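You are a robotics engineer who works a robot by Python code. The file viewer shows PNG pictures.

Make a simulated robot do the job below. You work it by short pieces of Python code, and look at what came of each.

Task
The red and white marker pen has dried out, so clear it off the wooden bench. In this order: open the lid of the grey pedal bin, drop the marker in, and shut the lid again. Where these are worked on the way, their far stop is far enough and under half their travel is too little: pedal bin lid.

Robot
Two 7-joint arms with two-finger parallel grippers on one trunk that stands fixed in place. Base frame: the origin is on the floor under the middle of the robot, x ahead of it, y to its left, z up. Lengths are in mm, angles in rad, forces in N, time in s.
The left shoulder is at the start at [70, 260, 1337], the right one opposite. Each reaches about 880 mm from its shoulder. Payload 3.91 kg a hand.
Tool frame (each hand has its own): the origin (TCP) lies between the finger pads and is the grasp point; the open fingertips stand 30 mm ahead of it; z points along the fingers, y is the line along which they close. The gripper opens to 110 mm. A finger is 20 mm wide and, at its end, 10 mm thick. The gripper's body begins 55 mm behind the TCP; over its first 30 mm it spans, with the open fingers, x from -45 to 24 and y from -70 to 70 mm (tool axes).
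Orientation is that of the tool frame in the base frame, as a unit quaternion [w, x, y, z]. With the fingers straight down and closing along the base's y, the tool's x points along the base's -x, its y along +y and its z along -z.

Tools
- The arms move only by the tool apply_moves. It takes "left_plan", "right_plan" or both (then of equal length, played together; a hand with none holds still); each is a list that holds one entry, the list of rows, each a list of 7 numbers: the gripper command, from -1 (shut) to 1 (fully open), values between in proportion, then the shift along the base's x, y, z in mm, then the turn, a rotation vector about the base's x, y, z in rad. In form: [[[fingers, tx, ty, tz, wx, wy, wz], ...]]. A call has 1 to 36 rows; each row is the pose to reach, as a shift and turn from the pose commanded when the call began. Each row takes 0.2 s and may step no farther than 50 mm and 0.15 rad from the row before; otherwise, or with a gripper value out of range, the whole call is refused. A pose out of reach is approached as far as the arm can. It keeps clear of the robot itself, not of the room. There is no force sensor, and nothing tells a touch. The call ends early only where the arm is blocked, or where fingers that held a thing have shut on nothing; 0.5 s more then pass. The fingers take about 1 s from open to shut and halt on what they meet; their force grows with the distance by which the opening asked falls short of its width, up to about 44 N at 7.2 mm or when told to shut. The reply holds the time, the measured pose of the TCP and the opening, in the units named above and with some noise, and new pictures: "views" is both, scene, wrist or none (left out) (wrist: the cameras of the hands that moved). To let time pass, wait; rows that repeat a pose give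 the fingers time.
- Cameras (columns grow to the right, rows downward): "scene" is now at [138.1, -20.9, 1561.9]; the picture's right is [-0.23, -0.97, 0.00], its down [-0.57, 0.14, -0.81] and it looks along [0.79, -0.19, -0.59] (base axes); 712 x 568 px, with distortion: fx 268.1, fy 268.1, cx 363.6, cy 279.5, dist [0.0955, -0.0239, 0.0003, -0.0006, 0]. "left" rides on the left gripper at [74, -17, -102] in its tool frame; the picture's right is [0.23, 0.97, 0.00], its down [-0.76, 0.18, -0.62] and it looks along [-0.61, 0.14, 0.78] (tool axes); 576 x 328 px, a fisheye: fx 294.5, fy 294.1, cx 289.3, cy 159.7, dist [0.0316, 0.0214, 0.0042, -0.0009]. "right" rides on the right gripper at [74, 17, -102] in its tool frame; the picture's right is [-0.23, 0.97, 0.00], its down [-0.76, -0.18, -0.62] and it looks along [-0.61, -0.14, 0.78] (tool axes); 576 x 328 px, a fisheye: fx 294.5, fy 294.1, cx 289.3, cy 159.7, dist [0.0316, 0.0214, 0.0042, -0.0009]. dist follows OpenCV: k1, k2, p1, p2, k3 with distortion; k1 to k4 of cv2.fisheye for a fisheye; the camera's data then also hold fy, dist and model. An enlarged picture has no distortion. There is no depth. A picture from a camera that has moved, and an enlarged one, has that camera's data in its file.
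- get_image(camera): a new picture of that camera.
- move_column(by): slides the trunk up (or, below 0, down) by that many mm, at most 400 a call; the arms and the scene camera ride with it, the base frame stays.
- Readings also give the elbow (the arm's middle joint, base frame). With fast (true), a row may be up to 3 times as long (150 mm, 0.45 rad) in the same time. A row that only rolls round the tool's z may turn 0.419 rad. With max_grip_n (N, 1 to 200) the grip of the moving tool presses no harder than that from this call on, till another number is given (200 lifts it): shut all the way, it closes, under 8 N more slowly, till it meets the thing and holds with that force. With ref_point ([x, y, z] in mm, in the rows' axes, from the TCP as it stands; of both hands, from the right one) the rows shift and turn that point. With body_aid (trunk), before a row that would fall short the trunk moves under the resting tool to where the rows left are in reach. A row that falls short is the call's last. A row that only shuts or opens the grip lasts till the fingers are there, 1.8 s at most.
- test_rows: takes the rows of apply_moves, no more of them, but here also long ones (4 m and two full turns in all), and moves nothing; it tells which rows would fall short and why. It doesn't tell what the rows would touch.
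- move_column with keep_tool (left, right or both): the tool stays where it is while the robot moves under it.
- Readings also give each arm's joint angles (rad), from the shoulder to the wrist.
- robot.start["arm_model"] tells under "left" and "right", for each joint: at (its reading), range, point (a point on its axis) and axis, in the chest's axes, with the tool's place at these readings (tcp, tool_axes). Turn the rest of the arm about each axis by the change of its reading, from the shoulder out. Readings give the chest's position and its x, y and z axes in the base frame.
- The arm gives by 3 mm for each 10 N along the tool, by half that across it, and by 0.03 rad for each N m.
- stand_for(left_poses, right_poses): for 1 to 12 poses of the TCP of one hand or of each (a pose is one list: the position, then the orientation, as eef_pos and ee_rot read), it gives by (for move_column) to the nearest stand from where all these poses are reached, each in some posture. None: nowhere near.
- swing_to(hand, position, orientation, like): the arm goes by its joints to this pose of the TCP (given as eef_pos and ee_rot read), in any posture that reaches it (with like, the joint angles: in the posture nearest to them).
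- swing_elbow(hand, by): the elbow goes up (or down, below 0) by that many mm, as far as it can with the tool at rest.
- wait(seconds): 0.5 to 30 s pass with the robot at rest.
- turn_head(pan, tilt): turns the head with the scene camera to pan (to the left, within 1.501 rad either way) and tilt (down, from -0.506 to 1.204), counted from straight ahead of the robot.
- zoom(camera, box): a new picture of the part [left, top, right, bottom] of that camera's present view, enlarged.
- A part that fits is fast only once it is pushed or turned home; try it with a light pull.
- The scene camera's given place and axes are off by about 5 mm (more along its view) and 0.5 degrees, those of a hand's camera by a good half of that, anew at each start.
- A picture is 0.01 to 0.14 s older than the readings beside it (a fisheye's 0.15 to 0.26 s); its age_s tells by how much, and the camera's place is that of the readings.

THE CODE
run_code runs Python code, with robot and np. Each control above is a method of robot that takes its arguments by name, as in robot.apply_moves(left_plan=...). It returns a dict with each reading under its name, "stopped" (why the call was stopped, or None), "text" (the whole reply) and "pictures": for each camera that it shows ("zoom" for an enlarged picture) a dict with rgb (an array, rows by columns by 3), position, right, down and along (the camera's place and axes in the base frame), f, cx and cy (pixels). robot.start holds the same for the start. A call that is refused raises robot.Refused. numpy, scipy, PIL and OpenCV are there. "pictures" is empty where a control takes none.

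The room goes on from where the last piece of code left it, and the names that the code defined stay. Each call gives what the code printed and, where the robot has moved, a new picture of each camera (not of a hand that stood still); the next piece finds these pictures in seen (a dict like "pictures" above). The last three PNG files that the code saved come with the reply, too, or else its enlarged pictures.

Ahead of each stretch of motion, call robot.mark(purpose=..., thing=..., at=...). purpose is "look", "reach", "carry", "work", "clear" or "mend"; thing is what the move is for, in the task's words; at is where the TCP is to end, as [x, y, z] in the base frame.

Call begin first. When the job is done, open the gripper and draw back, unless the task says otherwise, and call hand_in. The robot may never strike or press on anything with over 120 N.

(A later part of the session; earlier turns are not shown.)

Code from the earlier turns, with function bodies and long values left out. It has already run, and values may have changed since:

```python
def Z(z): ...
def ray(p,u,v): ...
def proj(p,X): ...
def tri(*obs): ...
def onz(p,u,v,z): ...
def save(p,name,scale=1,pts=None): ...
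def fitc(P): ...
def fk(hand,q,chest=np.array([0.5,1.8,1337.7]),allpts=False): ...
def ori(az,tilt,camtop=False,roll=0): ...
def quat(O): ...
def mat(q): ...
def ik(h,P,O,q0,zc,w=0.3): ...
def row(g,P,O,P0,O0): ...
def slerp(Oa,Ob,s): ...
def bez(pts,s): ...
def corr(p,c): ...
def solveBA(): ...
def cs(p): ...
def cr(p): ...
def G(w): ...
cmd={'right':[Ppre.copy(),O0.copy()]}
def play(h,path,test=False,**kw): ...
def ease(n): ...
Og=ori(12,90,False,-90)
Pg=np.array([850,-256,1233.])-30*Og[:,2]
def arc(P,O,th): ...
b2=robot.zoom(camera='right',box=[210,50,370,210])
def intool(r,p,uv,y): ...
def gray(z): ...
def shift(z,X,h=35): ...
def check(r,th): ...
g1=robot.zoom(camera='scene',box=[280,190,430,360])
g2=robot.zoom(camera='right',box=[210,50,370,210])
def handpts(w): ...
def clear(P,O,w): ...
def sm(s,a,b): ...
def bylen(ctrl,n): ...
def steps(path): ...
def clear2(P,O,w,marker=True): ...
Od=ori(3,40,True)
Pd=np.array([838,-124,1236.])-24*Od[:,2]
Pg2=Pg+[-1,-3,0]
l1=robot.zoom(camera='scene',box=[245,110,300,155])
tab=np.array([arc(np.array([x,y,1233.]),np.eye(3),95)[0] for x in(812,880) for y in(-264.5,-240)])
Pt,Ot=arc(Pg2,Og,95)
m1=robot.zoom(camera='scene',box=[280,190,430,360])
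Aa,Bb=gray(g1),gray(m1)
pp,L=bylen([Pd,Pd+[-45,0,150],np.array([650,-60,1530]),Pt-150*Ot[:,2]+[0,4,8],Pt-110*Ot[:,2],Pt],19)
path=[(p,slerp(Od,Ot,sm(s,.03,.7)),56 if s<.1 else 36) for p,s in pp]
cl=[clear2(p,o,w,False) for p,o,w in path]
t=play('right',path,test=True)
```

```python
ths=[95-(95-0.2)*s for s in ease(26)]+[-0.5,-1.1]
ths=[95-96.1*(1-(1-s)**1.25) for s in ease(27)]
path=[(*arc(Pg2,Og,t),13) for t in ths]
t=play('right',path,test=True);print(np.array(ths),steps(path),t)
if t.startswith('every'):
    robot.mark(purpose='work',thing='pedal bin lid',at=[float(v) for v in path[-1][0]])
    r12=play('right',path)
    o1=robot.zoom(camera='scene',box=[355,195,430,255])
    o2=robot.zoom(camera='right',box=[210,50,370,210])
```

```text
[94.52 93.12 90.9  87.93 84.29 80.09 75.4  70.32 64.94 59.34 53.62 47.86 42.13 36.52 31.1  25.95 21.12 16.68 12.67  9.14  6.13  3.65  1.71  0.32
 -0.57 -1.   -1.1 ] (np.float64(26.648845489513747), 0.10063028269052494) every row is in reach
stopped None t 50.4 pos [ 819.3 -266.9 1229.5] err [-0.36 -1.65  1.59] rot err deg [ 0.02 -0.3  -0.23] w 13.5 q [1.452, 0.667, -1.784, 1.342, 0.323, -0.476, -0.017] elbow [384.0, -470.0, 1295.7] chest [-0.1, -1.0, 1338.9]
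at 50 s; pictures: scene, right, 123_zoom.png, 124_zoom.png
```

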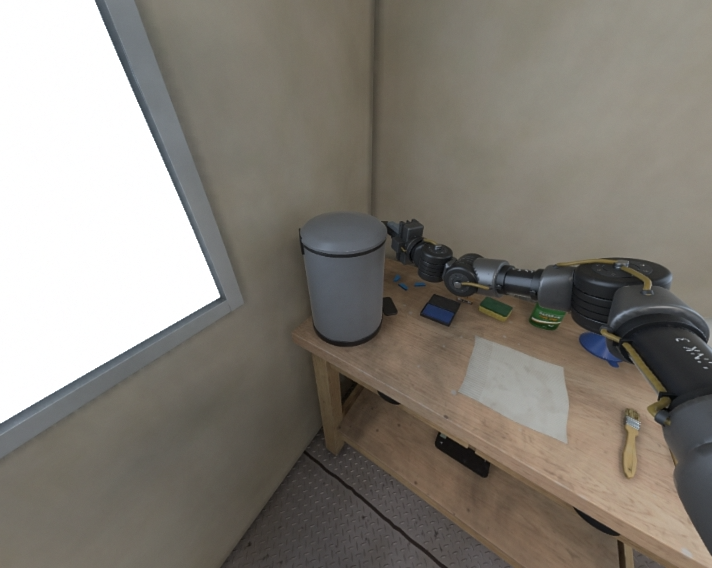

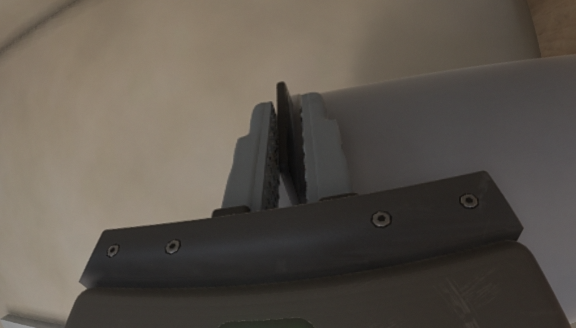

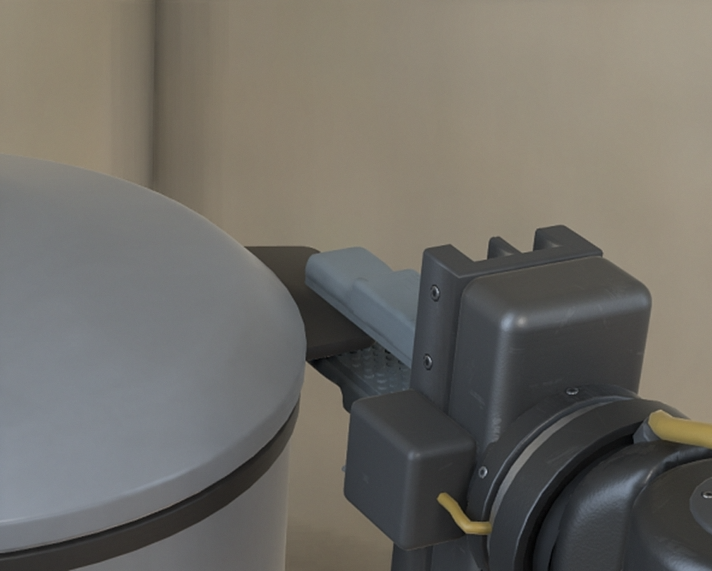

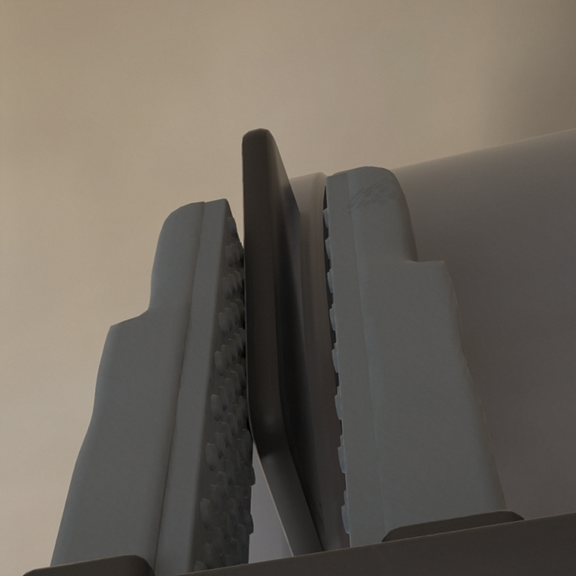

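```python
P1,O1=cmd['right'];Pe=np.array([660,-330,1230.])
robot.mark(purpose='clear',thing='pedal bin lid',at=[float(v) for v in Pe])
r13=play('right',[(P1+(Pe-P1)*s,O1,min(110,30+20*i)) for i,s in enumerate(ease(9))])
p1=robot.zoom(camera='scene',box=[280,190,430,360])
p2=robot.zoom(camera='right',box=[240,15,340,115])
p3=robot.zoom(camera='scene',box=[290,200,400,270])
```

```text
stopped None t 52.7 pos [ 659.4 -331.4 1229.5] err [-0.6 -1.4 -0.5] rot err deg [-0.06 -0.02  0.17] w 109.7 q [1.41, 1.091, -1.824, 1.97, 0.504, -0.621, -0.255] elbow [268.9, -583.2, 1300.5] chest [0.2, -0.9, 1338.6]
at 53 s; pictures: scene, right, 127_zoom.png, 128_zoom.png, 129_zoom.png
```

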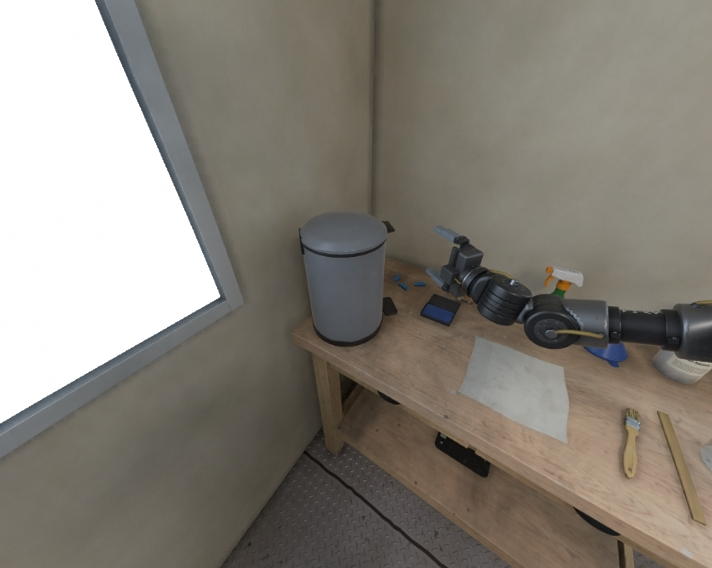

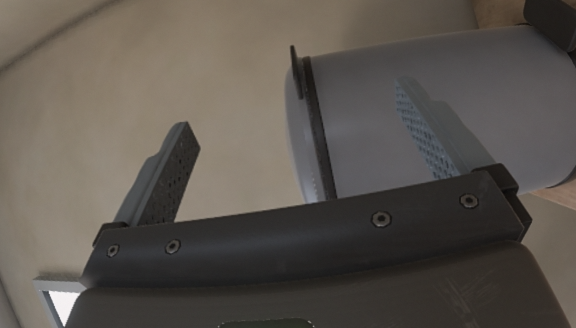

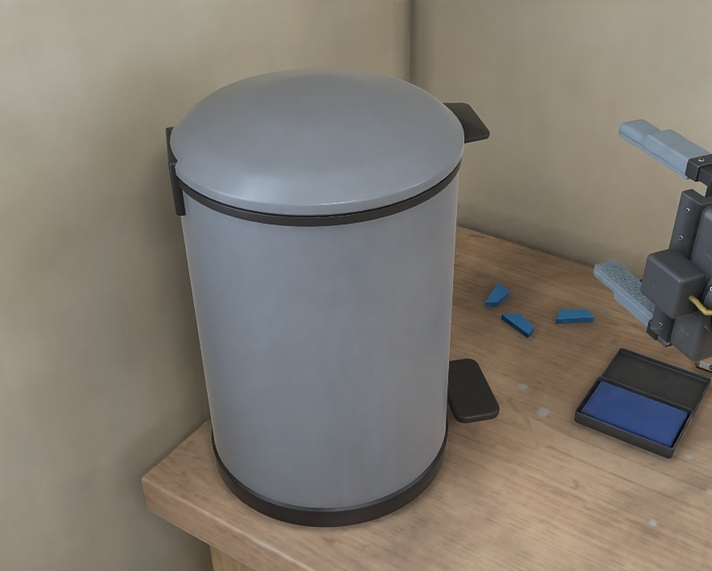

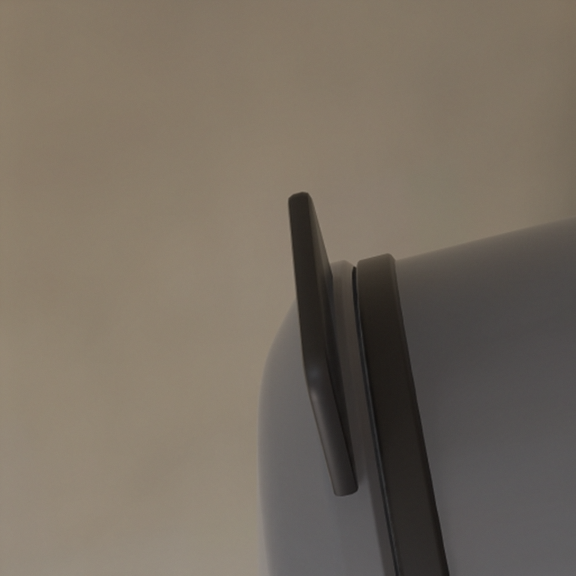

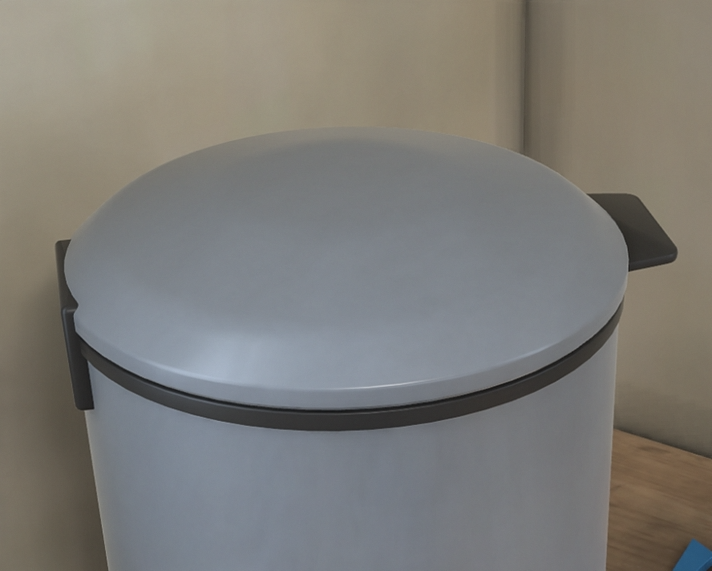

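Request:
hand_in()

```text
Handed in.
```

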